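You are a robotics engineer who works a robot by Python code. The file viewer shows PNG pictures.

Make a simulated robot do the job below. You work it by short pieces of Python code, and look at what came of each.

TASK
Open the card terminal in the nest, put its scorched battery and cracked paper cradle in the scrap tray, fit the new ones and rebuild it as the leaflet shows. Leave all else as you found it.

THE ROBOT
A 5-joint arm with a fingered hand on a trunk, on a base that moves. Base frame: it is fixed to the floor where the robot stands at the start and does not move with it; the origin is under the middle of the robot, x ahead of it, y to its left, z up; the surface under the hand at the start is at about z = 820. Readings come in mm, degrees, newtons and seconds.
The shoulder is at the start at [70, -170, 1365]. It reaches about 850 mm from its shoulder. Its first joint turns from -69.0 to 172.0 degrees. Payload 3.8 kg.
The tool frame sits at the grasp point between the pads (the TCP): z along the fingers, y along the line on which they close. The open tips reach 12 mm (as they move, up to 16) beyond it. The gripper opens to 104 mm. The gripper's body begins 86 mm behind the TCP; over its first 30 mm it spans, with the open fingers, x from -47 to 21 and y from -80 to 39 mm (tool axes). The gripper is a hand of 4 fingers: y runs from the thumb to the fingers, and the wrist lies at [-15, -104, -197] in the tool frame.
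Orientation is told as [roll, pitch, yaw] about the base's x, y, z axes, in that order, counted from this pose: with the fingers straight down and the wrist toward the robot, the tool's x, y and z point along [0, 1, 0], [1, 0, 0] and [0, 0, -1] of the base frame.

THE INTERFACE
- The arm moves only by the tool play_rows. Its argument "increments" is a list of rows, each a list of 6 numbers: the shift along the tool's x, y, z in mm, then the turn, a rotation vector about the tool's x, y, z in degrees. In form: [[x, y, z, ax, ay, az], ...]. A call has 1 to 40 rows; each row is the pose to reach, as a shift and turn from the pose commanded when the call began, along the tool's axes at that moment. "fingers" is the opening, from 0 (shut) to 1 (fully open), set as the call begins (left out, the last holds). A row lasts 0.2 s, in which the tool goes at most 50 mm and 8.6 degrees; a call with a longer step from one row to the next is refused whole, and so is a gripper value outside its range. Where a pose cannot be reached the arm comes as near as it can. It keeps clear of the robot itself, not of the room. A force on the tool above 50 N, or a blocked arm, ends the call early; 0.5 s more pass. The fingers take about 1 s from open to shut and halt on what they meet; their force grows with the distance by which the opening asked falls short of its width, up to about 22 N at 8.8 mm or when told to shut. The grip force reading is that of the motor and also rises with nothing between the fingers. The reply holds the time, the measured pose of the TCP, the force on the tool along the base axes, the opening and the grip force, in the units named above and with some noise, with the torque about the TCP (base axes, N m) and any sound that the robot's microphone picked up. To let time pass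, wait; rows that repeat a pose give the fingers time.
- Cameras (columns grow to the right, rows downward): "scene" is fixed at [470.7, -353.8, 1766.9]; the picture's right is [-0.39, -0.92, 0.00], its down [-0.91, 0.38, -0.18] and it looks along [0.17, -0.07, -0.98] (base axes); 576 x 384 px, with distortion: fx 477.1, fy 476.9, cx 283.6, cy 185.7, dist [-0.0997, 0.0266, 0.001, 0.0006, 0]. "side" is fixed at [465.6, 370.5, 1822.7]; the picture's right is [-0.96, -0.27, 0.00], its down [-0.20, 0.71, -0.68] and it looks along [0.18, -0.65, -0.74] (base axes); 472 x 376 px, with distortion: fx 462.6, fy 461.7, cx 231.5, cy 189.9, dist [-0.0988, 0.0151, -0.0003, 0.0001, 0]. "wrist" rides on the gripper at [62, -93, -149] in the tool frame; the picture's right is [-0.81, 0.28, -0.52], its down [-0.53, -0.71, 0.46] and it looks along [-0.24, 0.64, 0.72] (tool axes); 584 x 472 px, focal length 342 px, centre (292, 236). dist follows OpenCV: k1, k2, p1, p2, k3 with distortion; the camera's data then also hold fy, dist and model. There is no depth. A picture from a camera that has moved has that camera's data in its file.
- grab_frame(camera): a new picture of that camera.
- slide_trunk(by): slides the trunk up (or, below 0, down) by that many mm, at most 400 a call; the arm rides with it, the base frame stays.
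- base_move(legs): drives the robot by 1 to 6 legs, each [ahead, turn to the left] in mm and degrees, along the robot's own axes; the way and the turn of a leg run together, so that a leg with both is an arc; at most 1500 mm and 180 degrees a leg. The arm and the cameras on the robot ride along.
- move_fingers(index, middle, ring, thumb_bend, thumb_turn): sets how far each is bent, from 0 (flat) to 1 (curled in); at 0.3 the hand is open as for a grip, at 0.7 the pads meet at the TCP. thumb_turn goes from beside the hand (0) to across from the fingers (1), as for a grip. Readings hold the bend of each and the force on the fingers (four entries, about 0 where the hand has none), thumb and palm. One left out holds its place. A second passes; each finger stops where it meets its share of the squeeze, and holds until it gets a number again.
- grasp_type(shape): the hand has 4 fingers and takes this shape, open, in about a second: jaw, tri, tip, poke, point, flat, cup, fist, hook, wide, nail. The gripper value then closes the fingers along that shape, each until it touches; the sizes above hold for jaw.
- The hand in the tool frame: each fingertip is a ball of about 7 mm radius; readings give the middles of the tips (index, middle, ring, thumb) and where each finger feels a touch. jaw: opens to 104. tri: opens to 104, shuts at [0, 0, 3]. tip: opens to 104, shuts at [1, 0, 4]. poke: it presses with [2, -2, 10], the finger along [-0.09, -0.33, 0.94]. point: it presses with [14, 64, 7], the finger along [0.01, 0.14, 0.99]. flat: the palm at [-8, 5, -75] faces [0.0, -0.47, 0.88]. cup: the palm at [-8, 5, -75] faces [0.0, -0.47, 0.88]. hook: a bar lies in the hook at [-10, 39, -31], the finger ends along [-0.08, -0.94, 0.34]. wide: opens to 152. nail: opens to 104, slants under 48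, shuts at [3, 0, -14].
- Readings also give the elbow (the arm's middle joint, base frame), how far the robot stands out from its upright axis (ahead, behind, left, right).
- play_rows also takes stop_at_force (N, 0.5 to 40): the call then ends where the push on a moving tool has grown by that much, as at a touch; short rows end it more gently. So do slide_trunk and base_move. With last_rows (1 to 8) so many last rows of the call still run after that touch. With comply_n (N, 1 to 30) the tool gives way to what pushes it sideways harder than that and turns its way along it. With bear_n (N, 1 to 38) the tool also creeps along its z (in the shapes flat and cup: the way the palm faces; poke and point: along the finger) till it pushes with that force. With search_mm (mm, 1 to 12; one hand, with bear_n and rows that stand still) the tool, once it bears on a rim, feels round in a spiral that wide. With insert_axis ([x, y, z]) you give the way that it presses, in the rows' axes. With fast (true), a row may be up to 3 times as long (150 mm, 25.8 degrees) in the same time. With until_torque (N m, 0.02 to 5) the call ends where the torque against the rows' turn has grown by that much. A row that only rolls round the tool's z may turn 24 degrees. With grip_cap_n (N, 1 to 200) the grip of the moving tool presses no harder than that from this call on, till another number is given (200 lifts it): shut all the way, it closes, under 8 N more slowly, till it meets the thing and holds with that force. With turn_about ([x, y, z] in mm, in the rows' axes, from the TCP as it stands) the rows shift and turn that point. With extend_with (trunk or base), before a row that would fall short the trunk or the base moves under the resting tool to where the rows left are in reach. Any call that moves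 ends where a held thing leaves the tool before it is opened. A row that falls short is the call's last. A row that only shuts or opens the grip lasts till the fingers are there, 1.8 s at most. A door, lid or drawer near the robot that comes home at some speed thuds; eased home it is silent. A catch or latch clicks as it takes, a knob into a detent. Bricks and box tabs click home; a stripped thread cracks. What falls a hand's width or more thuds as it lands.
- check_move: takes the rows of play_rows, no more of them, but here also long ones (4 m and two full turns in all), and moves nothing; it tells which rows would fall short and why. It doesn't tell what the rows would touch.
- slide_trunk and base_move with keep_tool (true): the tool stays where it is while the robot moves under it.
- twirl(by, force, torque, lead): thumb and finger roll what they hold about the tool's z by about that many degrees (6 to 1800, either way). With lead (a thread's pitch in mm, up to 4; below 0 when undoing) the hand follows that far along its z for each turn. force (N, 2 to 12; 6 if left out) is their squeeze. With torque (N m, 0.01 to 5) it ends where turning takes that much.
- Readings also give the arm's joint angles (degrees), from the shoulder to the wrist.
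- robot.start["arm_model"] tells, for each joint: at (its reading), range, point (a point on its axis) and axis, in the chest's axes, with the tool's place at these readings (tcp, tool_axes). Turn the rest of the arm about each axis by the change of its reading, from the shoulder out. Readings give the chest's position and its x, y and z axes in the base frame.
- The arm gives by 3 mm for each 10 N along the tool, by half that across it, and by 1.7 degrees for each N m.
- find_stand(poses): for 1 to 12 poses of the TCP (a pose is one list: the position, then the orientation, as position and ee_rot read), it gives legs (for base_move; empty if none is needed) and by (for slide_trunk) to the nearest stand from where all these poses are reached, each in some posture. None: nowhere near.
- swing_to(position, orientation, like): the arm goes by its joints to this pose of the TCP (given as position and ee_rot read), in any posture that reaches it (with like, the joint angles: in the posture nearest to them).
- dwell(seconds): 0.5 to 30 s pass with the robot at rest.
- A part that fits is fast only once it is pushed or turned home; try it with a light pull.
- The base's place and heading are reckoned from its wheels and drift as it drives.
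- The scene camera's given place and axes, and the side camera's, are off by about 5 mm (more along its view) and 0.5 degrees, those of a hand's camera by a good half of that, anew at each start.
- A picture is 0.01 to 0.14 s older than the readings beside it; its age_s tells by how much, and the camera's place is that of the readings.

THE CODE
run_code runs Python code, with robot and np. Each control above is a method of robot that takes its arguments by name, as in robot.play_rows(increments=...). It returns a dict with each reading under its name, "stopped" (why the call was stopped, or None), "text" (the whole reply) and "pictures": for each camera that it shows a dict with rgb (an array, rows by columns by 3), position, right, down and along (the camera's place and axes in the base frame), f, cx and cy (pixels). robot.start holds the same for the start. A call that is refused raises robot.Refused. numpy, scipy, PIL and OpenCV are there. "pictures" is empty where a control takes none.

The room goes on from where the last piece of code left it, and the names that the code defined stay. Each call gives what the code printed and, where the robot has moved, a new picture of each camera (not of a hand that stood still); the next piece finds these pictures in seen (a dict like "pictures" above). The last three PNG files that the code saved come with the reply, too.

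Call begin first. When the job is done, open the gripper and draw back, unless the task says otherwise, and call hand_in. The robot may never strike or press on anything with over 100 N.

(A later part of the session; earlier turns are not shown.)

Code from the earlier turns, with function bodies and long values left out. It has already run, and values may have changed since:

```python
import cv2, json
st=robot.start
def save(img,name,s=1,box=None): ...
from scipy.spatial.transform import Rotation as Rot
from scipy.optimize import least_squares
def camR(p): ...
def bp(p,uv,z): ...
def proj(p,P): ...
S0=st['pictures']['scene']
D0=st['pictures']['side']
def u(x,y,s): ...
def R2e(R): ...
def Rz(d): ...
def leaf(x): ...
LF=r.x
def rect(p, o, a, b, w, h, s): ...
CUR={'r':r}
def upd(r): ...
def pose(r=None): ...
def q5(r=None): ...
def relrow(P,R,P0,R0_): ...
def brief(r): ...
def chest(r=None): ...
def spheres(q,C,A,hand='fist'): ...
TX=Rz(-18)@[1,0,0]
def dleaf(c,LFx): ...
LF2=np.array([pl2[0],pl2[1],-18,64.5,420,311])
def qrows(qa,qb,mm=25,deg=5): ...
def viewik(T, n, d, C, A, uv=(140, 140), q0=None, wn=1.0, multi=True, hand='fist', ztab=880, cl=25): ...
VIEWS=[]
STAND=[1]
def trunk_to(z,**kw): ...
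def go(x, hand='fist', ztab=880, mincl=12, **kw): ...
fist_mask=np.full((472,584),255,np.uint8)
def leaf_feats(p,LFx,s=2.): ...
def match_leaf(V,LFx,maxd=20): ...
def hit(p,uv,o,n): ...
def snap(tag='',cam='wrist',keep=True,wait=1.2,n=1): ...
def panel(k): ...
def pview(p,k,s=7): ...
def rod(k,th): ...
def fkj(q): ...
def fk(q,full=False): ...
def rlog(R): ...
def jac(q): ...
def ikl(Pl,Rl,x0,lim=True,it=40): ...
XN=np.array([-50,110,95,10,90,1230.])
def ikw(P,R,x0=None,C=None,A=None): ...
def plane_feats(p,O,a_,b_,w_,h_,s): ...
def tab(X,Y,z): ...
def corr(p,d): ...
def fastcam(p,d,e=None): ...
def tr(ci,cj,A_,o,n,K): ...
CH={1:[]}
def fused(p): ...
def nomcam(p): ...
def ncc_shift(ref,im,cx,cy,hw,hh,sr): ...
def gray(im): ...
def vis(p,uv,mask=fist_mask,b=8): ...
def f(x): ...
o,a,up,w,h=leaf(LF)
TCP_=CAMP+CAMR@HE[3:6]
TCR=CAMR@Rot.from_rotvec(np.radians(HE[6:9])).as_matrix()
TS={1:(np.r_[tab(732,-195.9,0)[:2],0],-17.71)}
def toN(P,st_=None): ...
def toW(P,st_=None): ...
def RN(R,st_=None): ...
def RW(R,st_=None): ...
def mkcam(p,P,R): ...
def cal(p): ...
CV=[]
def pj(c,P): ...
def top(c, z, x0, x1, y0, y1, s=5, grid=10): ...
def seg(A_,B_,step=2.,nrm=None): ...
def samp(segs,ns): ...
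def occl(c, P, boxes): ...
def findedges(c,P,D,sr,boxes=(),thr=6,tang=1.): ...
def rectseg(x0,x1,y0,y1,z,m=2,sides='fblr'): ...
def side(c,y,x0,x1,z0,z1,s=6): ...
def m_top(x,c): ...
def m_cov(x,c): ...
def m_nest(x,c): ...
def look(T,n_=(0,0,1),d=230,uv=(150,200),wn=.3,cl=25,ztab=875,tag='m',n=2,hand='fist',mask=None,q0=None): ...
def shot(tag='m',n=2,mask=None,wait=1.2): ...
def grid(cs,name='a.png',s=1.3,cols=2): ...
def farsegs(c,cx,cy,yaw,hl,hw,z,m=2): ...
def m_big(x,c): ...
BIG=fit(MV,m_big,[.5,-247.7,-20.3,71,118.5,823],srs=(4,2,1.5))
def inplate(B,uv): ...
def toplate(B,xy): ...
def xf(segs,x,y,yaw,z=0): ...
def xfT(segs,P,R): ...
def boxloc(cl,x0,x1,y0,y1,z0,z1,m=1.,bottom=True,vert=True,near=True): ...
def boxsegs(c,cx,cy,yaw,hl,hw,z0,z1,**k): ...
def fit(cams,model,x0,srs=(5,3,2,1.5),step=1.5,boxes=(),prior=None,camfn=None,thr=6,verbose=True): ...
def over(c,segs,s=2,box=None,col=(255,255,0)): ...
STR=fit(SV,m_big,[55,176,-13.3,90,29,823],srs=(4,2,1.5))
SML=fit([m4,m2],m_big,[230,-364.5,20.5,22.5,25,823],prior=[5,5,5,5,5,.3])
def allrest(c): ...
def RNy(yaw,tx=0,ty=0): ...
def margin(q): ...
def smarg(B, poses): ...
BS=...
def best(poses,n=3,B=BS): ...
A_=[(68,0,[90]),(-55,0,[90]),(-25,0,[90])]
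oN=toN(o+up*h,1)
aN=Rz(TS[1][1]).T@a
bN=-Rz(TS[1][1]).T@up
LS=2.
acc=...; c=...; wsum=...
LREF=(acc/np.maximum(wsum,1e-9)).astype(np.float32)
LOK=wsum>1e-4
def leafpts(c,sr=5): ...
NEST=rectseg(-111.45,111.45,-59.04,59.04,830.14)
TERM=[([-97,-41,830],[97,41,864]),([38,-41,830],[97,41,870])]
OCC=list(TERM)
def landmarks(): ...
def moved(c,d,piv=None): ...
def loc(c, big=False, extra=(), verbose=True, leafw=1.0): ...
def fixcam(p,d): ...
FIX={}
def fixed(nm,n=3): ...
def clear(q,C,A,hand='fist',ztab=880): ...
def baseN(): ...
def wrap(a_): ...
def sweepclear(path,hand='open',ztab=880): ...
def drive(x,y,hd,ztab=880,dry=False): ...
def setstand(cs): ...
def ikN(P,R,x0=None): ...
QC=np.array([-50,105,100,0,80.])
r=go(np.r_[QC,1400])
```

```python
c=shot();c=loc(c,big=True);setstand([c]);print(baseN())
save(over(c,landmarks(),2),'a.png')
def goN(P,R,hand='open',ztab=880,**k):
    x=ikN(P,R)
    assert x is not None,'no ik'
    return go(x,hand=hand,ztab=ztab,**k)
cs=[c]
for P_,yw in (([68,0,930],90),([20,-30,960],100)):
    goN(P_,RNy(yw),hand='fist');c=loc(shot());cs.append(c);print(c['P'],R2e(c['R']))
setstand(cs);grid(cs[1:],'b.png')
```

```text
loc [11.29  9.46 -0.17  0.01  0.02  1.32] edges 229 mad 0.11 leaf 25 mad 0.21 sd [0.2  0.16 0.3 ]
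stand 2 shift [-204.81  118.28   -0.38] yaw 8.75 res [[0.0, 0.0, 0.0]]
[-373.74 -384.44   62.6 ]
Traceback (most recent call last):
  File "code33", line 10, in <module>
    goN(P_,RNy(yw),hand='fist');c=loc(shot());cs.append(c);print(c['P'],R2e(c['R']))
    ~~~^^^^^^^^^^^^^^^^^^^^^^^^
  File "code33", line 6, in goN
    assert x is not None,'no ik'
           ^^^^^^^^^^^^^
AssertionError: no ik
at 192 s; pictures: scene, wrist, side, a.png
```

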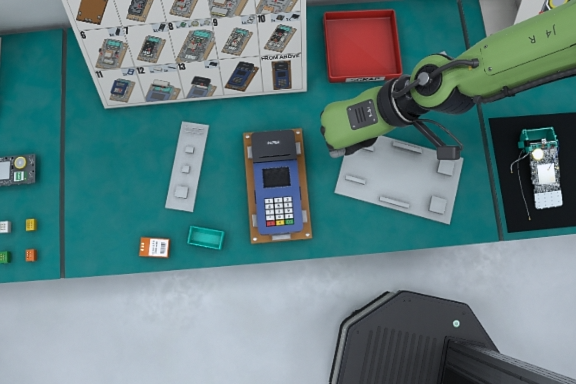

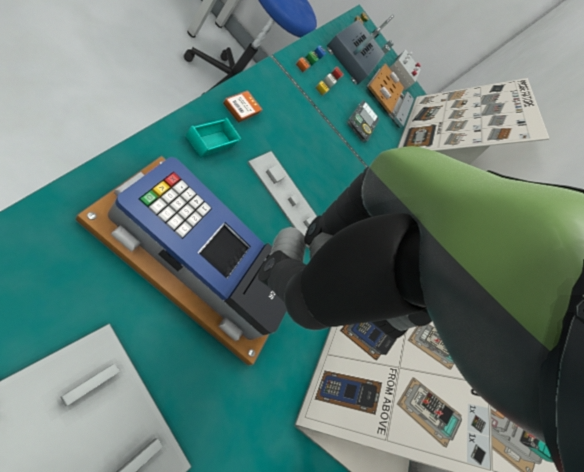

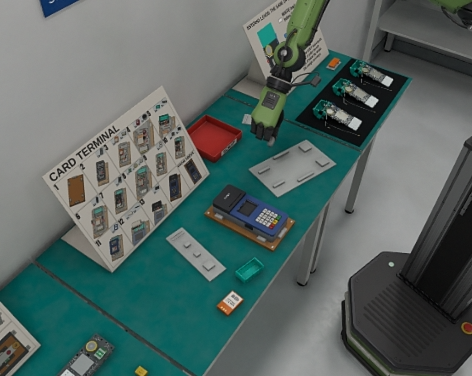

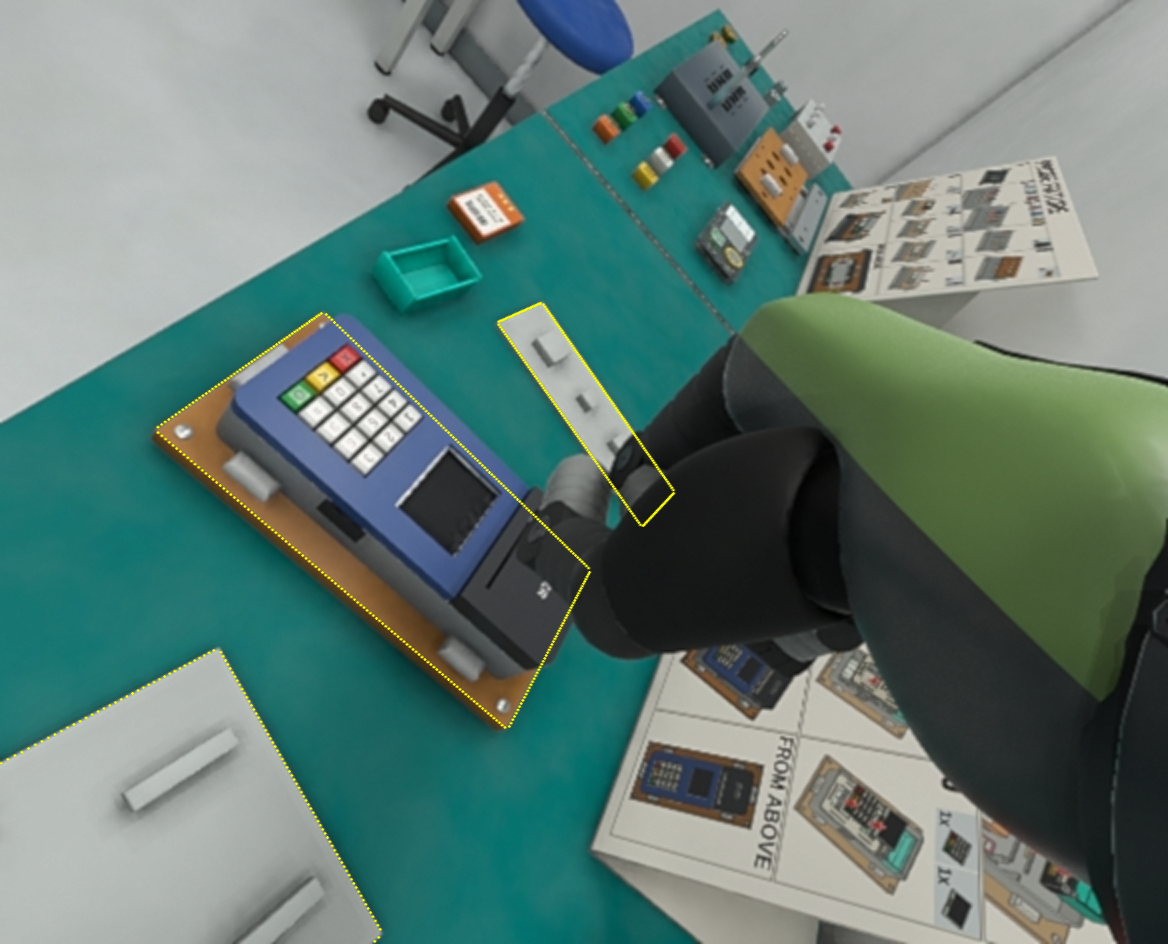

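```python
def cal(p):
    P,R=fused(p);c=mkcam(p,toN(P,p['stand']),RN(R,p['stand']));c['Pw']=P;c['Rw']=R;return c
def setstand(cs):
    Pw_=np.array([c['Pw'] for c in cs]);Pn=np.array([c['P'] for c in cs])
    yaw=np.mean([np.degrees(rlog(c['Rw']@c['R'].T)[2]) for c in cs])
    o_=(Pw_-Pn@Rz(yaw).T).mean(0);old=TS[STAND[0]];TS[STAND[0]]=(o_,yaw)
    print('stand',STAND[0],'shift',o_-old[0],'yaw %.2f'%(yaw-old[1]),'res',np.round((Pw_-Pn@Rz(yaw).T-o_),2).tolist())
TS[2]=TS[1]
c['Pw'],c['Rw']=fused(VIEWS[-1]);setstand([c]);print(baseN())
cs=[c]
for P_,yw in (([68,0,930],90),([20,-30,960],100)):
    goN(P_,RNy(yw),hand='fist');c=loc(shot());cs.append(c);print(c['P'],R2e(c['R']))
setstand(cs);grid(cs[1:],'b.png')
```

```text
stand 2 shift [-11.1   -5.68   0.17] yaw -1.32 res [[0.0, 0.0, 0.0]]
[-524.6  -391.06   72.67]
loc [ 0.08 -0.43  0.09 -0.01  0.01  0.  ] edges 153 mad 0.10 leaf 3 mad 0.16 sd [0.24 0.09 0.21]
[ 67.67  -2.32 927.77] [ 0.06  0.   90.  ]
loc [-0.09 -0.2   0.34 -0.01  0.01  0.  ] edges 187 mad 0.10 leaf 4 mad 0.17 sd [0.15 0.11 0.26]
[ 20.68 -30.36 959.96] [  0.34  -0.15 100.01]
stand 2 shift [ 0.08  0.2  -0.14] yaw -0.00 res [[-0.07, -0.2, 0.14], [-0.0, 0.24, 0.06], [0.08, -0.04, -0.2]]
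at 202 s; pictures: scene, wrist, side, b.png
```

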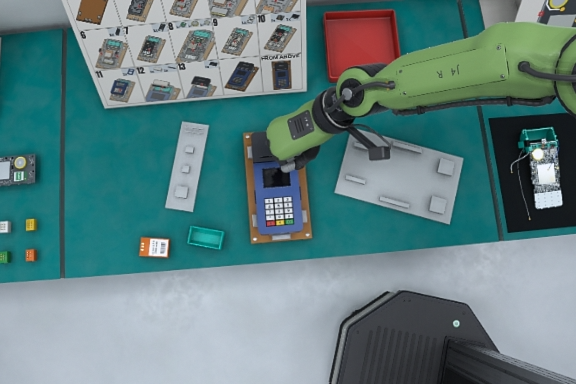

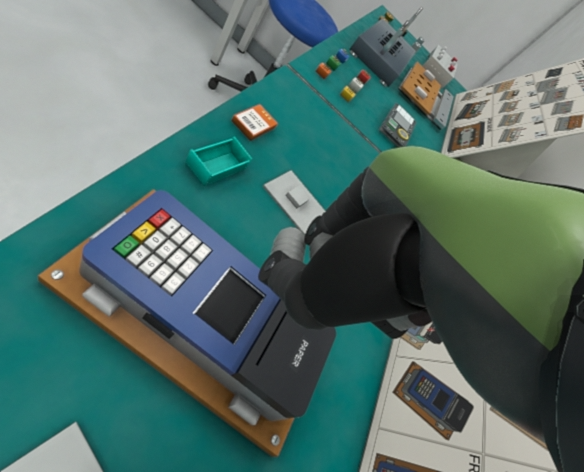

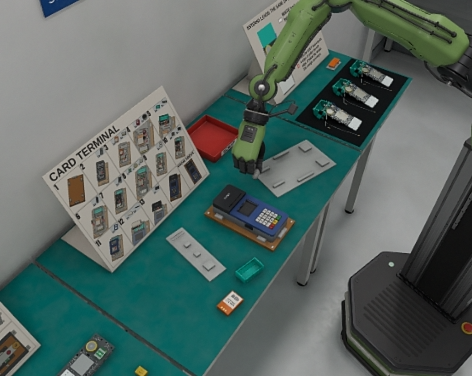

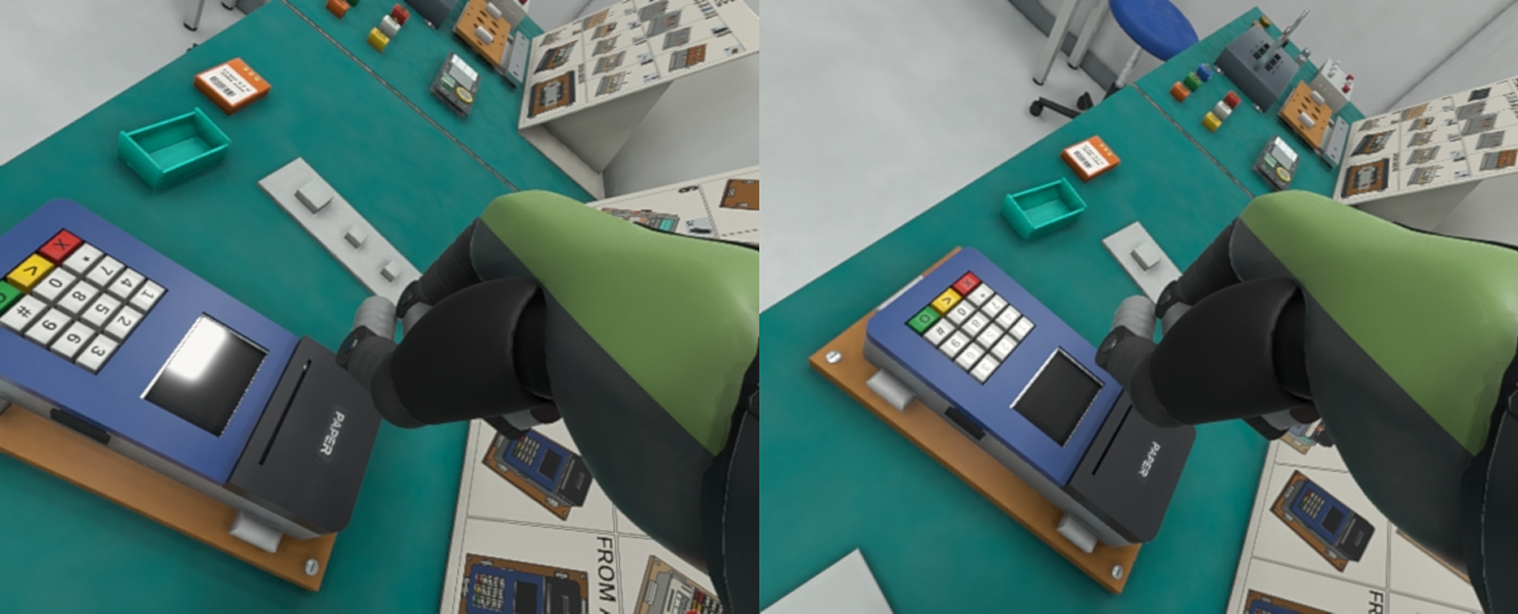

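```python
def meas(mask=None,wait=.8,verbose=False,n=1):
    return loc(shot(n=n,wait=wait,mask=mask),verbose=verbose)
def armrow(dP,dR=np.zeros(3),wr=150.):
    # small N-frame shift (and turn, deg) made with the 5 arm joints only -> tool row
    C,A=chest();An=RN(A);q=q5();p0,r0=fk(q);qq=q.copy()
    pt=p0+An.T@np.array(dP,float);rt=Rot.from_rotvec(An.T@np.radians(dR)).as_matrix()@r0
    W_=np.array([1,1,1,wr*.1,wr*.1,wr*.1])
    for i in range(5):
        p,r_,J=jac(qq);e=np.r_[pt-p,rlog(rt@r_.T)]
        qq=qq+np.linalg.lstsq(J[:,:5]*W_[:,None],e*W_,rcond=None)[0]
    return [float(v) for v in relrow(*fk(qq),p0,r0)]
c0=meas();P0=c0['P']
for d in (1,1,1,-1,-1,-1,-.5,-.5,-5,-10,5,10):
    r=upd(robot.slide_trunk(by=d));c=meas();print('trunk',d,c['P']-c0['P'],np.degrees(rlog(c['R']@c0['R'].T)),r['chest position'][2]);c0=c
for d in ([.5,0,0],[.5,0,0],[.5,0,0],[-.5,0,0],[-.5,0,0],[0,.5,0],[0,.5,0],[0,-.5,0],[0,-2,0],[0,0,-1],[0,0,-1],[0,0,-4],[0,0,4]):
    row=armrow(d);r=upd(robot.play_rows(increments=[row]));c=meas();print('arm',d,c['P']-c0['P'],np.degrees(rlog(c['R']@c0['R'].T)),'cmd turn',c0['R']@row[3:],[k for k in r if k.startswith('out')]);c0=c
```

```text
trunk 1 [-0.36 -0.85  1.  ] [-0.05 -0.15 -0.07] 1256.6
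trunk 1 [0.24 0.16 1.02] [0.01 0.03 0.02] 1256.6
trunk 1 [-0.22  0.54  0.81] [0.09 0.08 0.04] 1256.6
trunk -1 [-0.02 -0.05 -0.07] [-0.  0. -0.] 1256.6
trunk -1 [-0.2  -0.54 -1.39] [-0.09 -0.18 -0.08] 1256.6
trunk -1 [ 0.2  -0.45 -1.06] [-0.06 -0.06 -0.06] 1256.6
trunk -0.5 [0.   0.05 0.02] [ 0. -0.  0.] 1256.6
trunk -0.5 [ 0.15  0.07 -0.85] [0.04 0.09 0.08] 1255.3
trunk -5 [-0.69  0.48 -5.5 ] [-0.03  0.09 -0.01] 1251.6
trunk -10 [ 0.38 -0.69 -9.84] [-0.03 -0.19 -0.1 ] 1241.3
trunk 5 [0.32 0.28 5.07] [0.07 0.2  0.12] 1245.4
trunk 10 [-0.16  0.73 10.2 ] [0.08 0.03 0.06] 1253.8
arm [0.5, 0, 0] [ 0.03 -0.04 -0.09] [-0.01  0.   -0.  ] cmd turn [-0.02 -0.03 -0.02] []
arm [0.5, 0, 0] [0.4  0.33 0.74] [-0.01 -0.    0.  ] cmd turn [-0.02 -0.03 -0.02] []
arm [0.5, 0, 0] [ 0.34 -0.99 -0.62] [-0.11 -0.06 -0.08] cmd turn [-0.02 -0.03 -0.02] []
arm [-0.5, 0, 0] [-0.02  0.03  0.04] [ 0. -0.  0.] cmd turn [0.02 0.03 0.02] []
arm [-0.5, 0, 0] [-0.92  0.03 -0.68] [ 0.07 -0.06 -0.  ] cmd turn [0.02 0.03 0.02] []
arm [0, 0.5, 0] [0.36 0.51 0.25] [-0.1  -0.12 -0.07] cmd turn [-0.07 -0.12 -0.07] []
arm [0, 0.5, 0] [-0.01  0.02  0.04] [ 0.  0. -0.] cmd turn [-0.07 -0.12 -0.07] []
arm [0, -0.5, 0] [ 0.01 -0.   -0.  ] [-0. -0. -0.] cmd turn [0.07 0.12 0.07] []
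arm [0, -2, 0] [-0.06 -2.26  0.39] [0.48 0.39 0.43] cmd turn [0.26 0.48 0.27] []
arm [0, 0, -1] [-0.4   1.   -1.09] [0.1  0.17 0.11] cmd turn [-0.1  -0.19 -0.11] []
arm [0, 0, -1] [-0.03 -0.33 -1.19] [-0.61 -0.49 -0.52] cmd turn [-0.1  -0.19 -0.11] []
arm [0, 0, -4] [-0.21  0.01 -4.4 ] [-0.43 -0.63  0.01] cmd turn [-0.47 -0.74 -0.42] []
arm [0, 0, 4] [0.02 0.47 3.84] [0.59 0.49 0.06] cmd turn [0.41 0.75 0.42] []
at 237 s; pictures: scene, wrist, side
```

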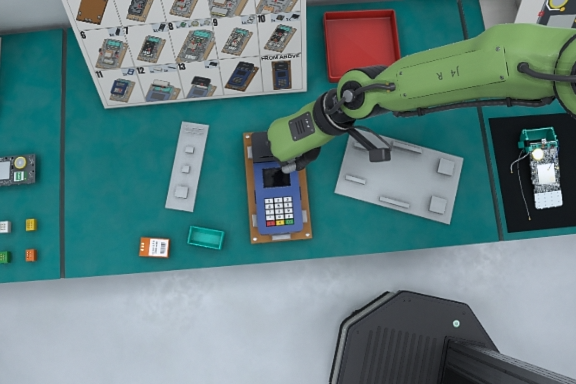

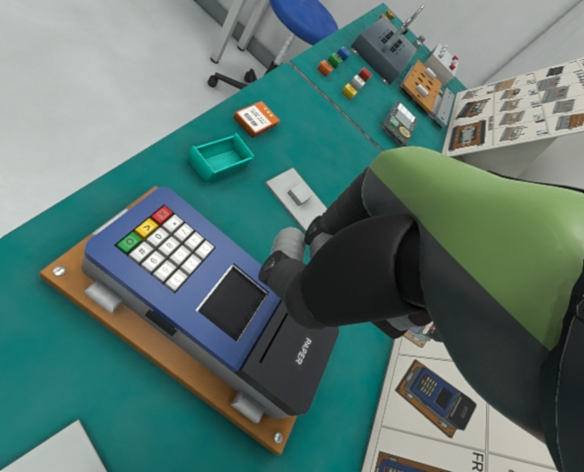

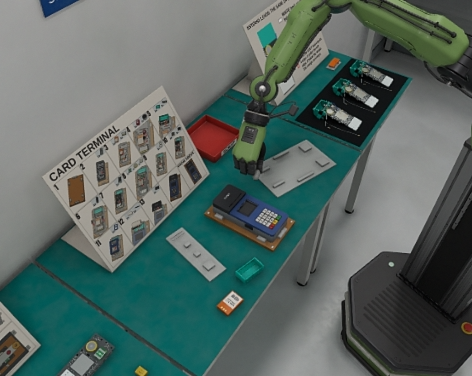

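```python
trunk_to(chest()[0][2]+30)
def fing(v,**k):
    r=upd(robot.play_rows(increments=[[0,0,0,0,0,0]],fingers=float(v),**k));return r
FT={};ims=[]
for sh in ('tri','jaw','tip','nail'):
    upd(robot.grasp_type(shape=sh))
    for v in (1,.9,.8,.65,.5,.35,.2,.08,0):
        r=fing(v);r=upd(robot.dwell(seconds=.5));FT[sh,v]=np.array(r['fingertips'])
        print(sh,v,r['width'],r['fingertips'][:3] if sh=='jaw' else r['fingertips'][:2] if sh=='tri' else r['fingertips'][0],r['fingertips'][3],r['bend'],r['finger_force'])
        if v in(.8,.5,.2) and sh!='jaw':
            g=cal(snap(wait=0,keep=False));im=g['rgb'].copy()
            for t in r['fingertips']:
                X=g['P']+g['R']@t;q=pj(g,X)[0];cv2.circle(im,(int(q[0]*16),int(q[1]*16)),int(16*7*342/((X-g['position'])@g['along'])),(255,255,0),1,cv2.LINE_AA,4)
            ims.append(im[130:,150:480])
grid(ims,cols=3,s=1.6)
```

```text
tri 1 97.8 [[9.3, 58.5, 2.3], [-9.3, 58.6, 4.2]] [0.6, -58.5, 1.2] [0.3, 0.3, 0.95, 0.35, 0.97] 0.1
tri 0.9 93.6 [[8.1, 53.9, 3.5], [-8.8, 54.3, 4.1]] [0.0, -55.6, 3.5] [0.34, 0.34, 0.95, 0.33, 0.98] 0.2
tri 0.8 81.7 [[9.5, 47.1, 3.3], [-8.5, 48.8, 4.0]] [0.0, -49.9, 2.9] [0.38, 0.38, 0.95, 0.39, 0.99] 0.0
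tri 0.65 66.6 [[9.4, 41.3, 3.4], [-8.9, 40.6, 4.0]] [-0.5, -40.9, 2.9] [0.44, 0.44, 0.95, 0.45, 0.99] 0.1
tri 0.5 51.2 [[9.2, 32.4, 4.4], [-8.9, 32.4, 3.8]] [0.0, -34.1, 2.8] [0.5, 0.5, 0.95, 0.5, 1.0] 0.0
tri 0.35 37.0 [[8.8, 25.4, 4.2], [-8.8, 25.0, 4.1]] [0.9, -26.2, 3.2] [0.56, 0.56, 0.95, 0.56, 1.0] 0.1
tri 0.2 20.0 [[7.6, 17.3, 4.5], [-9.1, 16.2, 4.1]] [0.0, -17.3, 2.2] [0.61, 0.62, 0.95, 0.62, 1.0] 0.0
tri 0.08 5.5 [[7.8, 10.2, 3.7], [-8.7, 11.0, 3.8]] [-0.1, -12.3, 3.8] [0.66, 0.67, 0.95, 0.68, 1.0] 0.1
tri 0 0.0 [[9.3, 1.0, 3.0], [-6.6, 4.3, 2.6]] [0.1, -0.9, 2.3] [0.71, 0.71, 1.0, 0.7, 1.0] 22.4
jaw 1 95.8 [[5.4, 58.8, 3.5], [-11.3, 59.4, 4.1], [-26.1, 58.2, -0.1]] [0.6, -60.2, 1.0] [0.31, 0.3, 0.3, 0.34, 0.98] 0.1
jaw 0.9 92.2 [[5.9, 53.2, 3.4], [-10.5, 54.0, 4.1], [-26.8, 54.4, 0.0]] [0.0, -55.6, 3.2] [0.35, 0.34, 0.34, 0.35, 0.98] 0.0
jaw 0.8 82.6 [[5.7, 47.9, 4.1], [-11.0, 49.3, 3.0], [-26.8, 48.4, -0.4]] [-0.5, -50.3, 3.3] [0.38, 0.38, 0.38, 0.39, 0.99] 0.0
jaw 0.65 69.0 [[5.2, 41.0, 3.6], [-10.8, 41.6, 3.6], [-26.9, 42.1, -0.1]] [-0.1, -42.3, 2.5] [0.44, 0.44, 0.44, 0.43, 0.99] 0.0
jaw 0.5 51.4 [[6.1, 31.6, 4.3], [-11.2, 32.9, 3.9], [-28.1, 34.0, 0.7]] [0.3, -33.7, 2.7] [0.5, 0.5, 0.5, 0.51, 1.0] 0.1
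jaw 0.35 36.0 [[6.4, 24.8, 3.7], [-11.1, 25.2, 4.3], [-27.5, 26.0, 0.0]] [-0.1, -26.9, 2.6] [0.56, 0.56, 0.56, 0.56, 1.0] 0.1
jaw 0.2 22.4 [[6.7, 18.1, 4.9], [-11.4, 17.7, 3.2], [-27.5, 17.1, -0.2]] [0.7, -18.2, 2.7] [0.62, 0.62, 0.62, 0.62, 1.0] 0.0
jaw 0.08 7.1 [[5.9, 11.9, 3.7], [-10.3, 11.7, 3.9], [-28.3, 11.8, -0.4]] [-0.2, -11.1, 2.4] [0.67, 0.67, 0.67, 0.67, 1.0] 0.0
jaw 0 0.0 [[4.7, 5.1, 4.2], [-10.3, 2.7, 2.9], [-27.8, 4.1, 0.3]] [-1.3, -0.4, 0.9] [0.7, 0.71, 0.71, 0.72, 1.0] 22.4
tip 1 98.8 [-0.1, 57.0, 1.8] [-0.3, -59.9, 1.3] [0.3, 0.93, 0.95, 0.34, 0.97] 0.1
tip 0.9 95.4 [0.2, 54.5, 4.4] [-0.1, -54.9, 2.2] [0.33, 0.93, 0.95, 0.33, 0.97] 0.1
tip 0.8 83.8 [0.0, 49.3, 4.0] [0.1, -49.6, 2.9] [0.37, 0.93, 0.95, 0.38, 0.98] 0.1
tip 0.65 69.1 [0.8, 40.6, 3.1] [0.2, -41.4, 3.1] [0.44, 0.93, 0.95, 0.43, 1.0] 0.0
tip 0.5 52.7 [-0.6, 33.1, 3.9] [0.2, -34.4, 4.0] [0.49, 0.93, 0.95, 0.51, 1.0] 0.1
tip 0.35 36.0 [0.3, 24.8, 4.4] [-0.2, -25.5, 3.4] [0.56, 0.93, 0.95, 0.57, 1.0] 0.3
tip 0.2 20.8 [0.6, 17.0, 3.6] [0.0, -16.7, 2.9] [0.62, 0.93, 0.95, 0.63, 1.0] 0.0
tip 0.08 6.4 [1.2, 11.2, 3.1] [-0.4, -11.8, 2.9] [0.66, 0.94, 0.95, 0.67, 1.0] 0.0
tip 0 0.0 [1.5, 2.0, 4.4] [-3.0, -4.5, 2.5] [0.7, 0.97, 0.99, 0.7, 1.0] 21.8
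nail 1 102.2 [0.7, 57.5, 3.1] [-0.5, -59.4, 2.0] [0.31, 0.93, 0.95, 0.33, 0.97] 0.0
nail 0.9 94.3 [0.3, 52.4, 3.9] [0.2, -54.7, 3.2] [0.33, 0.93, 0.95, 0.35, 0.98] 0.1
nail 0.8 84.4 [0.4, 49.5, 4.4] [0.0, -48.6, 3.3] [0.37, 0.93, 0.95, 0.38, 0.98] 0.1
nail 0.65 68.3 [1.0, 39.4, 1.3] [1.1, -41.0, 0.7] [0.46, 0.93, 0.95, 0.41, 1.0] 0.1
nail 0.5 51.5 [-0.3, 33.3, -10.0] [-0.8, -33.7, -12.3] [0.56, 0.93, 0.95, 0.38, 1.0] 0.0
nail 0.35 36.2 [2.1, 25.2, -14.1] [2.8, -26.7, -14.0] [0.67, 0.93, 0.95, 0.46, 1.0] 0.1
nail 0.2 21.4 [2.6, 18.5, -13.5] [2.1, -19.4, -14.7] [0.72, 0.93, 0.95, 0.5, 1.0] 0.0
nail 0.08 9.9 [4.3, 12.8, -14.0] [2.5, -11.7, -15.3] [0.74, 0.93, 0.95, 0.5, 1.0] 0.0
nail 0 0.0 [3.3, 2.9, -14.5] [1.1, -5.7, -16.0] [0.77, 0.97, 0.99, 0.51, 1.0] 21.7
at 298 s; pictures: scene, wrist, side, a.png
```

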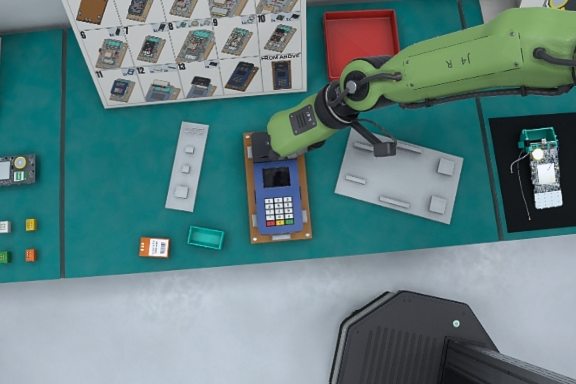

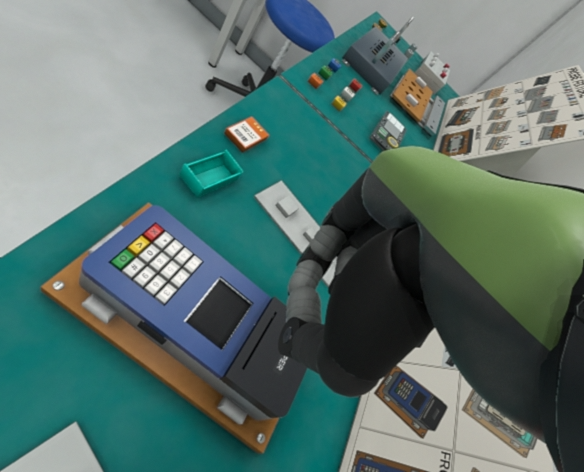

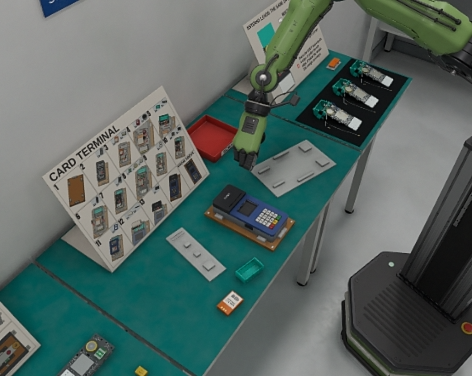

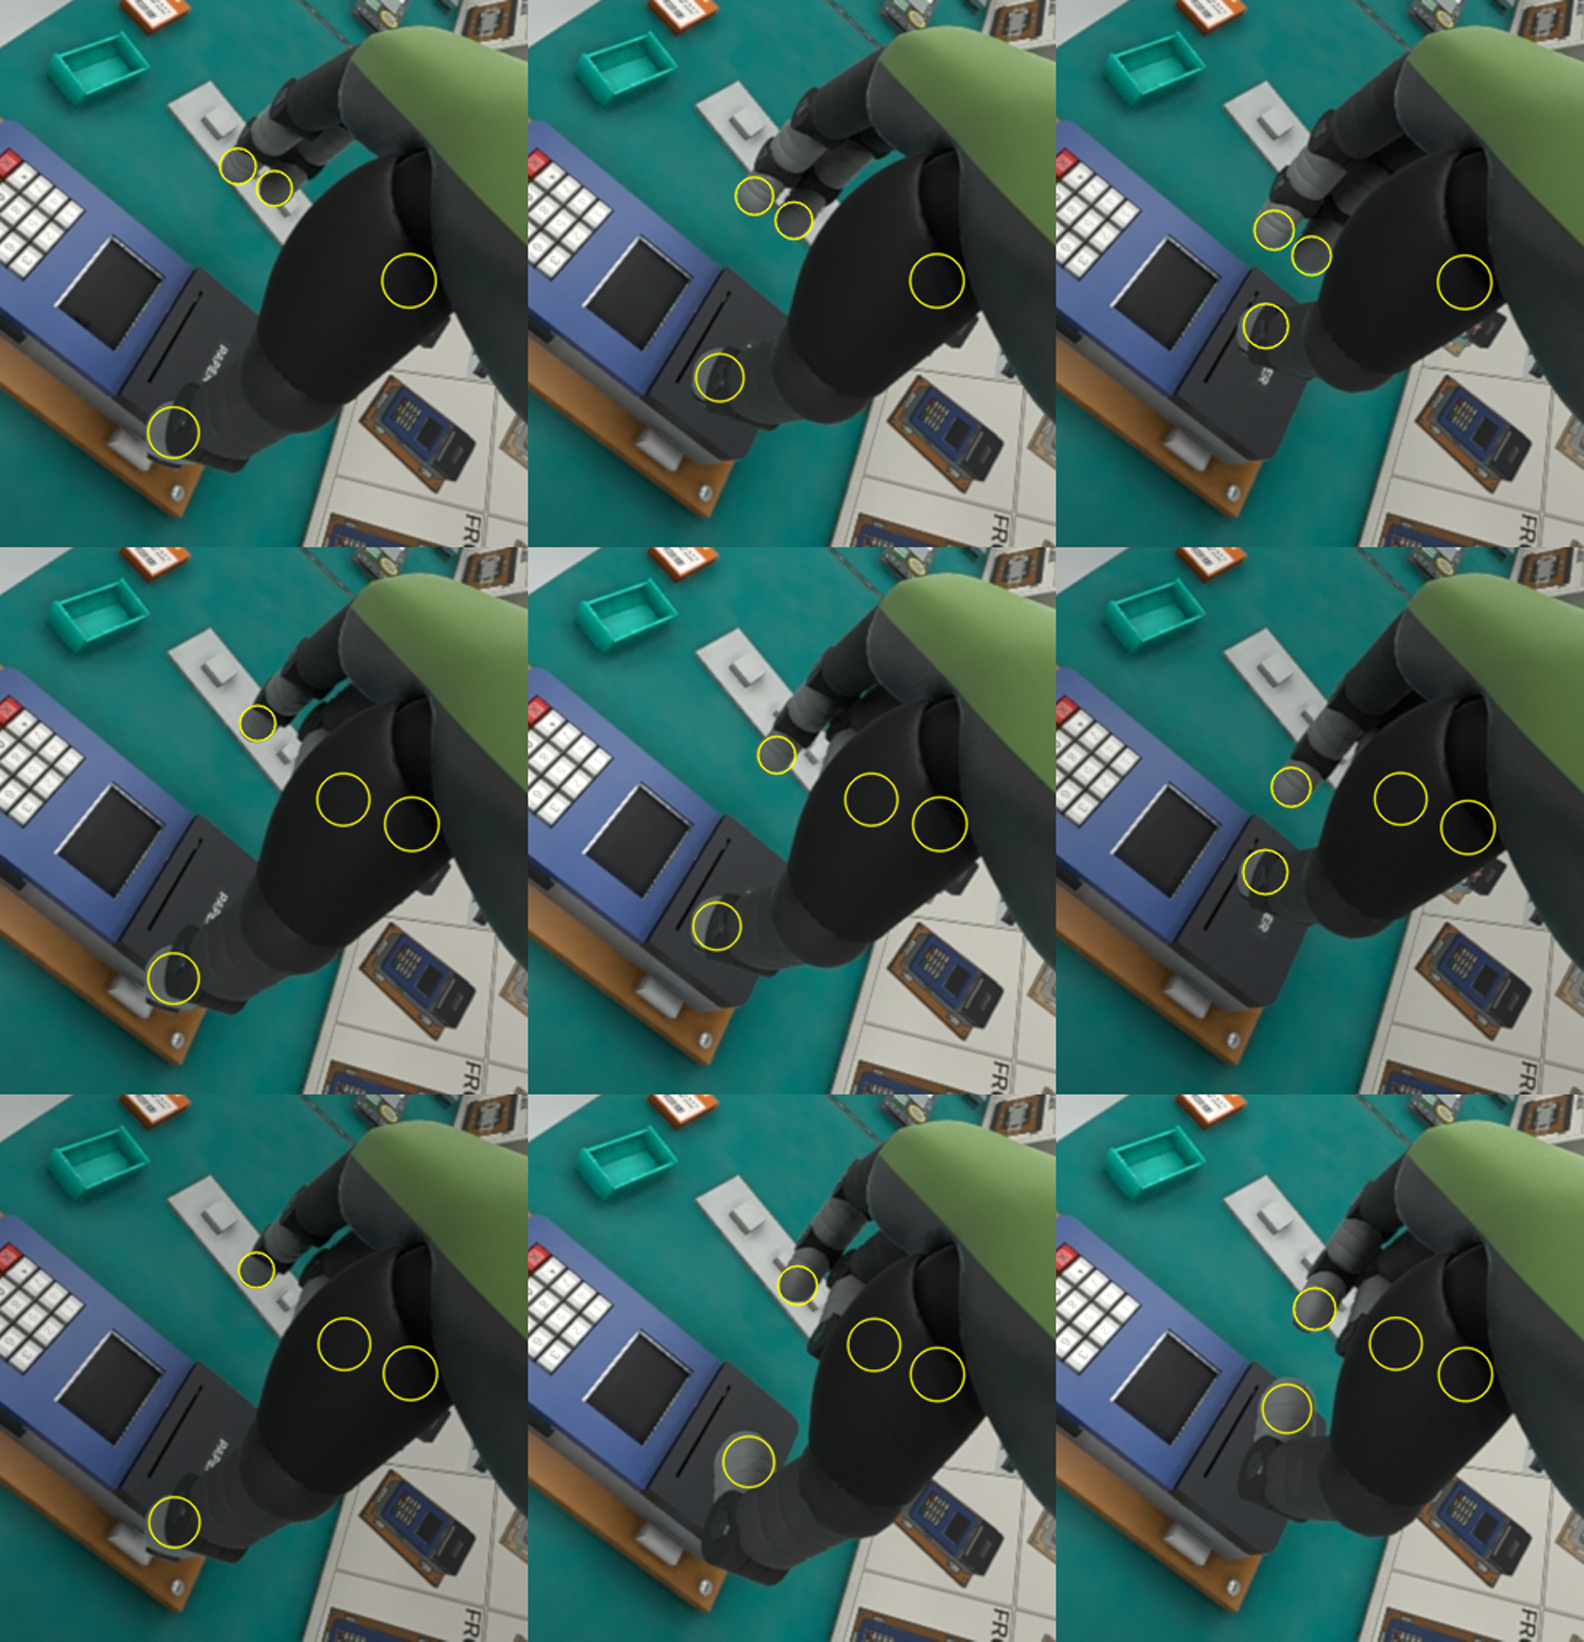

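```python
def handmask(r):
    m=np.full((472,584),255,np.uint8)
    cv2.fillPoly(m,[np.array([(355,170),(378,145),(410,140),(584,178),(584,472),(500,472),(425,350),(370,400),(330,402),(302,345),(310,295),(350,240)])],0)
    t=np.array(r['fingertips']);Pc=(t-TCP_)@TCR;q=(Pc[:,:2]/Pc[:,2:]*342.2+[292,236]).astype(int)
    for a_,b_,rad in ((q[3],(335,350),27),(q[3]+[5,12],(300,400) if q[3][1]>360 else (325,370),26),(q[0],(370,175),18),(q[0]+[5,-18],(370,170),18),(q[1],(390,200),18),(q[2],(400,230),18)):
        cv2.line(m,tuple(int(v) for v in a_),tuple(int(v) for v in b_),0,2*rad)
    return m
def shot(tag='m',n=2,mask=None,wait=1.2):
    p=snap(tag,n=n,wait=wait);CH.setdefault(p['stand'],[]).append(p['r']['chest position'][:2])
    c=cal(p);c['mask']=mask if mask is not None else fist_mask if p['r']['shape']=='fist' else handmask(p['r']);CV.append(c);return c
save(np.vstack([side(loc(CV[18],verbose=False),-42,-110,110,820,880,7),side(CV[11],-42,-110,110,820,880,7),side(loc(CV[23],verbose=False),-42,-110,110,820,880,7)]),'a.png')
```

```text
at 298 s; pictures: a.png
```

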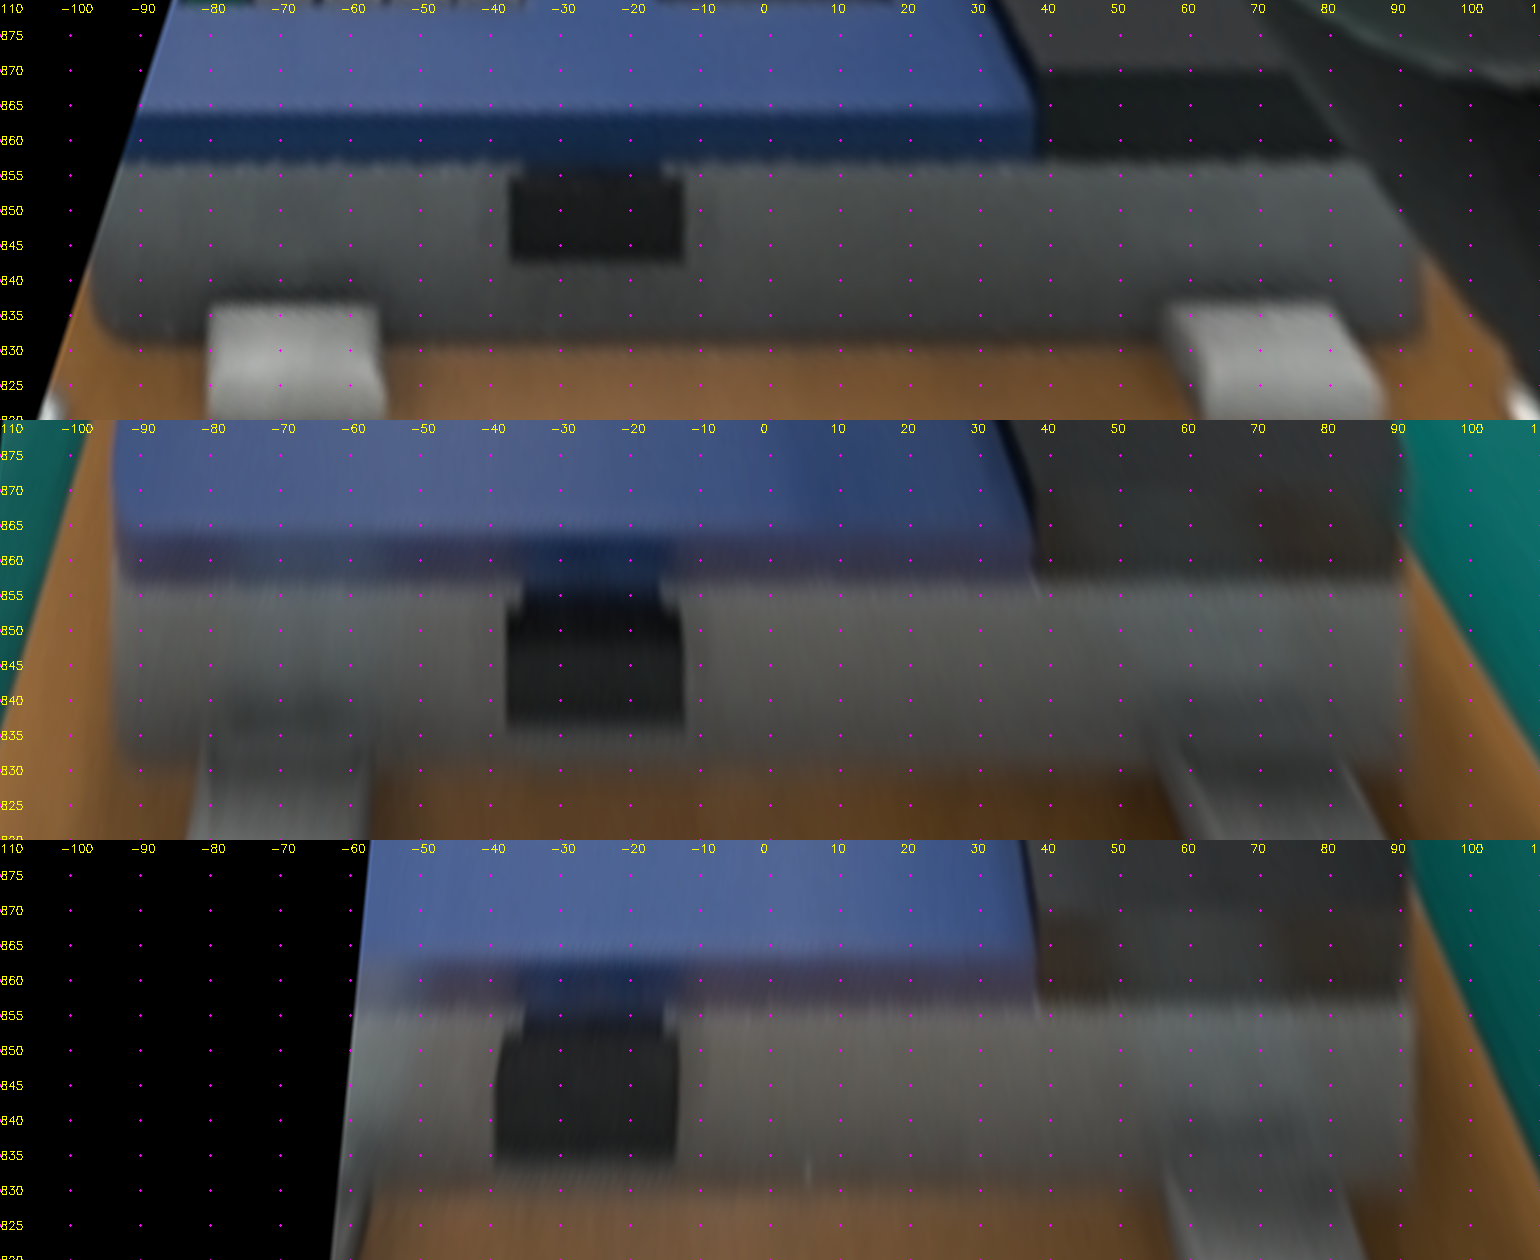

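```python
def snd(r): return {k:v for k,v in r.items() if ('sound' in k or 'heard' in k or k.startswith('out') or 'touch' in k)}
def FN(r=None):
    r=r or CUR['r'];return Rz(TS[STAND[0]][1]).T@np.array(r['contact_force'])
def rep(r=None,tag=''):
    r=r or CUR['r'];P,R=pose(r)
    print(tag,'P',toN(P),'e',R2e(RN(R)),'F',FN(r),'M',Rz(TS[STAND[0]][1]).T@np.array(r['moment']),'w',r['width'],'grip',r['finger_force'],r['finger forces'],'stop',r['stopped'],snd(r))
def corr6(e,er,trunk=True):
    C,A=chest();An=RN(A);q=q5();p0,r0=fk(q);x=np.r_[q,0.]
    pt=p0+An.T@e;rt=Rot.from_rotvec(An.T@er).as_matrix()@r0
    W_=np.r_[[10.]*3,[1/np.radians(.15)]*3]
    for i in range(5):
        p,r_,J=jac(x[:5]);d=np.r_[pt-p-[0,0,x[5]],rlog(rt@r_.T)]
        wz=.2 if trunk else 1e4
        x=x+np.linalg.lstsq(np.vstack([J*W_[:,None],[0,0,0,0,0,wz]]),np.r_[d*W_,-x[5]*wz],rcond=None)[0]
    return x[:5],x[5]
def fineN(P,R,tol=.4,tz=.7,tr=.3,it=7,trunk=True,verbose=True,vision=True):
    P=np.array(P,float)
    for i in range(it+1):
        c=meas() if vision else shot(n=1,wait=.8)
        e=P-c['P'];er=rlog(R@c['R'].T);ed=np.degrees(np.abs(er).max())
        if (np.abs(e[:2]).max()<tol and abs(e[2])<tz and (ed<tr or not trunk)) or i==it: break
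        g=1. if (np.linalg.norm(e)>1.5 or ed>.6) else .75
        qn,dz=corr6(e*g,er*g if trunk else er*0,trunk)
        if dz>.4: upd(robot.slide_trunk(by=float(dz)))
        upd(robot.play_rows(increments=qrows(q5(),qn,10,3)))
        if dz<-.4: upd(robot.slide_trunk(by=float(dz)))
    if verbose: print('fine',i,'err',-e,np.degrees(-er))
    return c
def dz(d,f=None):
    kw={} if f is None else dict(stop_at_force=f)
    return upd(robot.slide_trunk(by=float(d),**kw))
upd(robot.grasp_type(shape='tri'));fing(1)
goN([68,0,905],RNy(90));c=fineN([68,0,900],RNy(90))
r=dz(-32.5,3);rep(r);c=meas(verbose=True);print(c['P'],R2e(c['R']),c['r']['fingertips'])
im=over(c,landmarks(),2);im[cv2.resize(c['mask'],None,fx=2,fy=2)==0]+=np.array([30,0,0],np.uint8);save(im,'a.png')
```

```text
fine 7 err [ 0.1  0.1 -0.1] [-0.21  0.09 -0.  ]
 P [ 68.31   0.44 867.97] e [-0.2   0.4  89.85] F [-0.25  0.12 -0.1 ] M [-0.02 -0.02 -0.02] w 97.9 grip 0.0 [0.0, 0.0, 0.0, 0.1, 0.0, 0.0] stop None {}
loc [-0.09 -0.27  0.04 -0.01  0.02 -0.  ] edges 132 mad 0.11 leaf 12 mad 0.23 sd [0.23 0.08 0.19]
[ 68.26   0.09 867.43] [-0.16  0.39 89.84] [[8.0, 56.1, 3.4], [-9.7, 58.8, 3.9], [-25.3, -7.2, -54.9], [0.3, -59.9, 2.3]]
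at 323 s; pictures: scene, wrist, side, a.png
```

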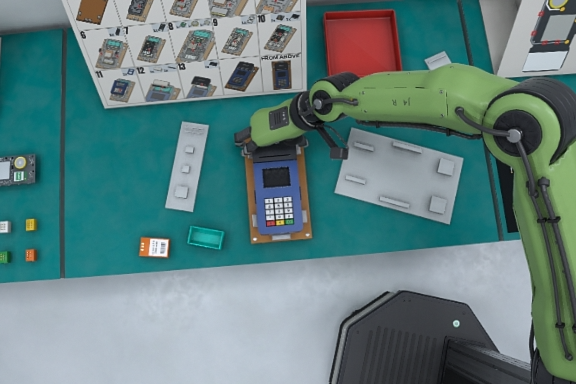

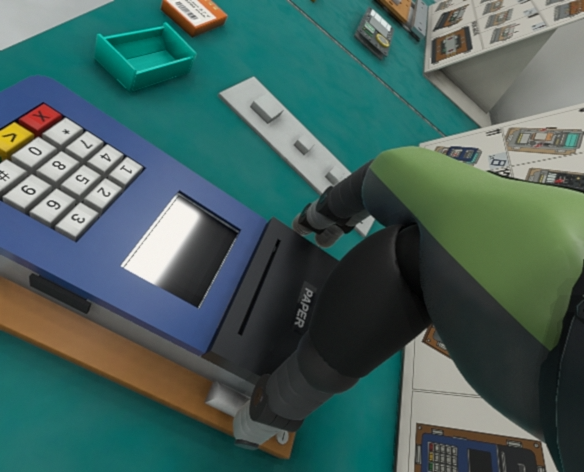

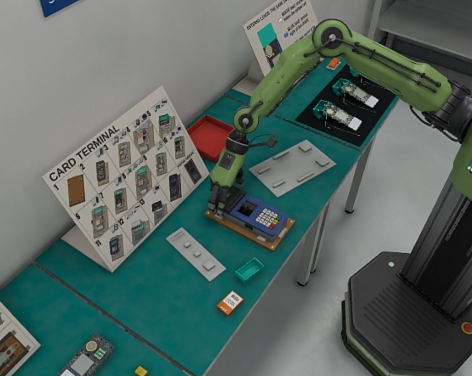

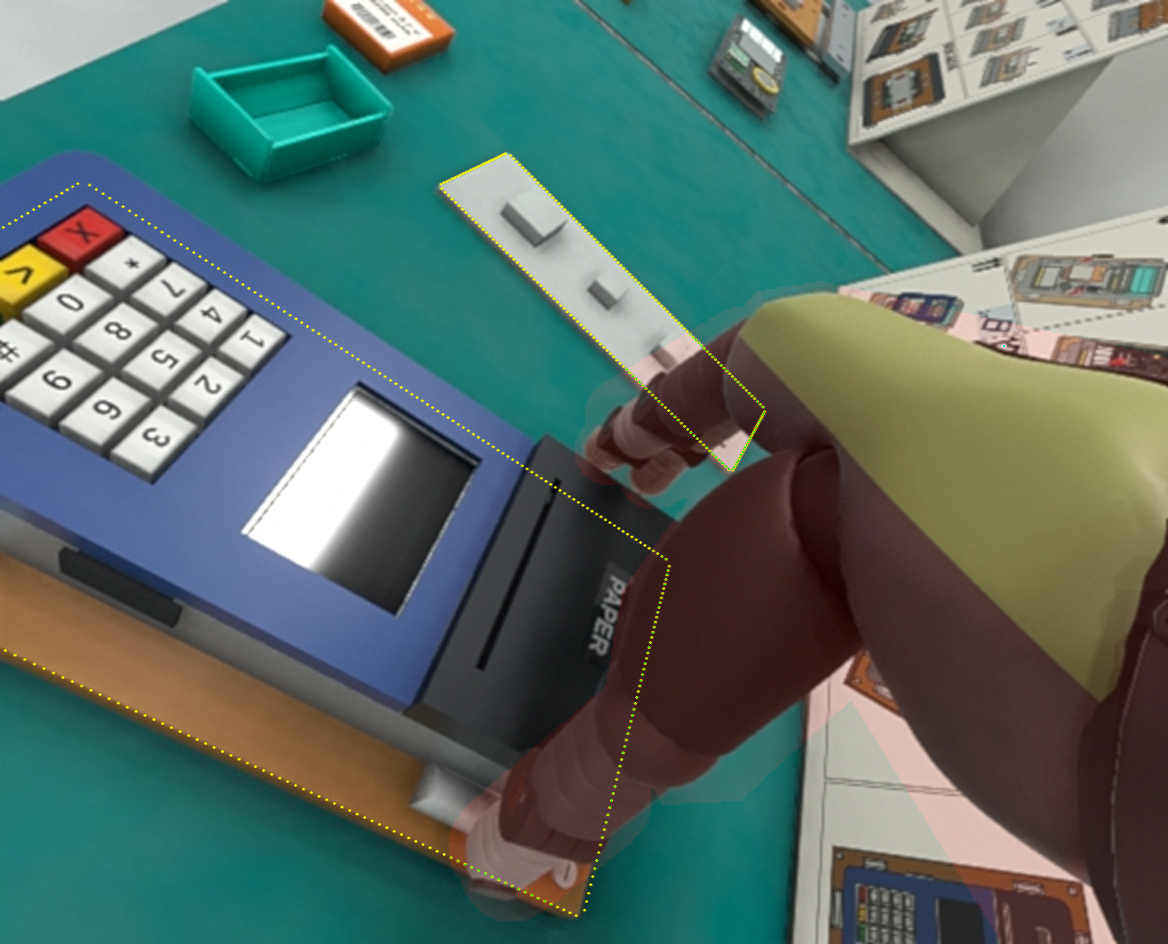

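```python
r=fing(0,grip_cap_n=8);print(r['text']);r=upd(robot.dwell(seconds=1));rep(r);print(r['fingertips'])
cg=meas(verbose=True,n=2);print(cg['P'],R2e(cg['R']))
r=dz(3,8);rep(r);c=meas(n=2);rep();print(c['P'],CUR['r']['fingertips'])
grid([cg,c],s=1.5)
```

```text
time: 325.9
position: [694.3, -440.0, 867.8]
ee_rot: [-0.2, 0.4, 70.5]
contact_force: [0.2, 0.6, -0.6]
mean force: [0.18, 0.51, 0.14]
moment: [0.04, 0.01, 0.01]
width: 87.8
finger_force: 4.6
shape: tri
bend: [0.34, 0.39, 0.95, 0.37, 0.98]
finger forces: [0.0, 1.4, 0.0, 0.0, 0.0, 0.1]
fingertips: [[8.2, 51.7, 4.5], [-8.9, 46.5, 3.9], [-25.3, -7.2, -54.9], [0.2, -50.9, 2.7]]
touch: [-, [-8.8, 41.2, 4.2], -, -]
joint angles: [-47.0, 126.8, 0.0, 82.9, 0.0, 19.6, 113.4]
elbow: [500.4, -683.6, 1241.3]
joints allow a turn about the tool's z of: [0.0, 0.0]
trunk travel left (down, up): [-577.0, 363.0]
robot x, y, heading: [4.9, -613.2, 53.3]
stands out: [626.0, 272.0, 309.0, 550.0]
chest position: [4.6, -613.5, 1125.1]
chest axes: [[0.5973, 0.802, -0.0003], [-0.802, 0.5973, 0.0002], [0.0004, 0.0001, 1.0]]
 P [ 68.29   0.22 867.77] e [-0.2   0.4  89.95] F [ 1.53 -1.05 -0.4 ] M [-0.01 -0.    0.04] w 87.2 grip 8.2 [0.2, 4.4, 0.0, 0.0, 5.8, 0.0] stop None {'touch': [[7.7, 41.5, -3.9], [-9.4, 42.6, 4.3], None, [0.2, -42.0, 0.9]]}
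[[7.7, 50.7, 5.3], [-8.9, 46.5, 3.9], [-24.6, -6.3, -63.7], [-0.4, -47.3, 4.2]]
loc [ 0.03 -0.04  0.17 -0.    0.02  0.  ] edges 145 mad 0.12 leaf 11 mad 0.18 sd [0.23 0.07 0.19]
[ 68.27  -0.11 867.52] [-0.14  0.39 89.92]
 P [ 68.16   0.28 869.17] e [ 0.2   0.2  90.15] F [-0.88 -0.52 -1.8 ] M [0.   0.   0.01] w 87.3 grip 8.1 [0.4, 4.7, 0.0, 0.0, 5.3, 0.0] stop None {'touch': [[8.2, 42.7, -2.6], [-8.4, 42.8, 4.2], None, [0.2, -41.5, 1.2]]}
 P [ 68.35   0.34 869.17] e [ 0.1   0.2  90.15] F [-0.03  0.09 -3.  ] M [-0.01  0.02  0.01] w 87.3 grip 7.9 [0.5, 4.8, 0.1, 0.0, 5.3, 0.1] stop None {'touch': [[8.0, 43.0, -3.6], [-8.9, 43.3, 3.9], None, [-0.2, -41.7, 0.5]]}
[ 68.6   -0.09 869.71] [[7.7, 50.7, 5.3], [-9.4, 48.7, 4.5], [-25.4, -5.1, -66.2], [-0.4, -47.3, 4.2]]
at 329 s; pictures: scene, wrist, side, a.png
```

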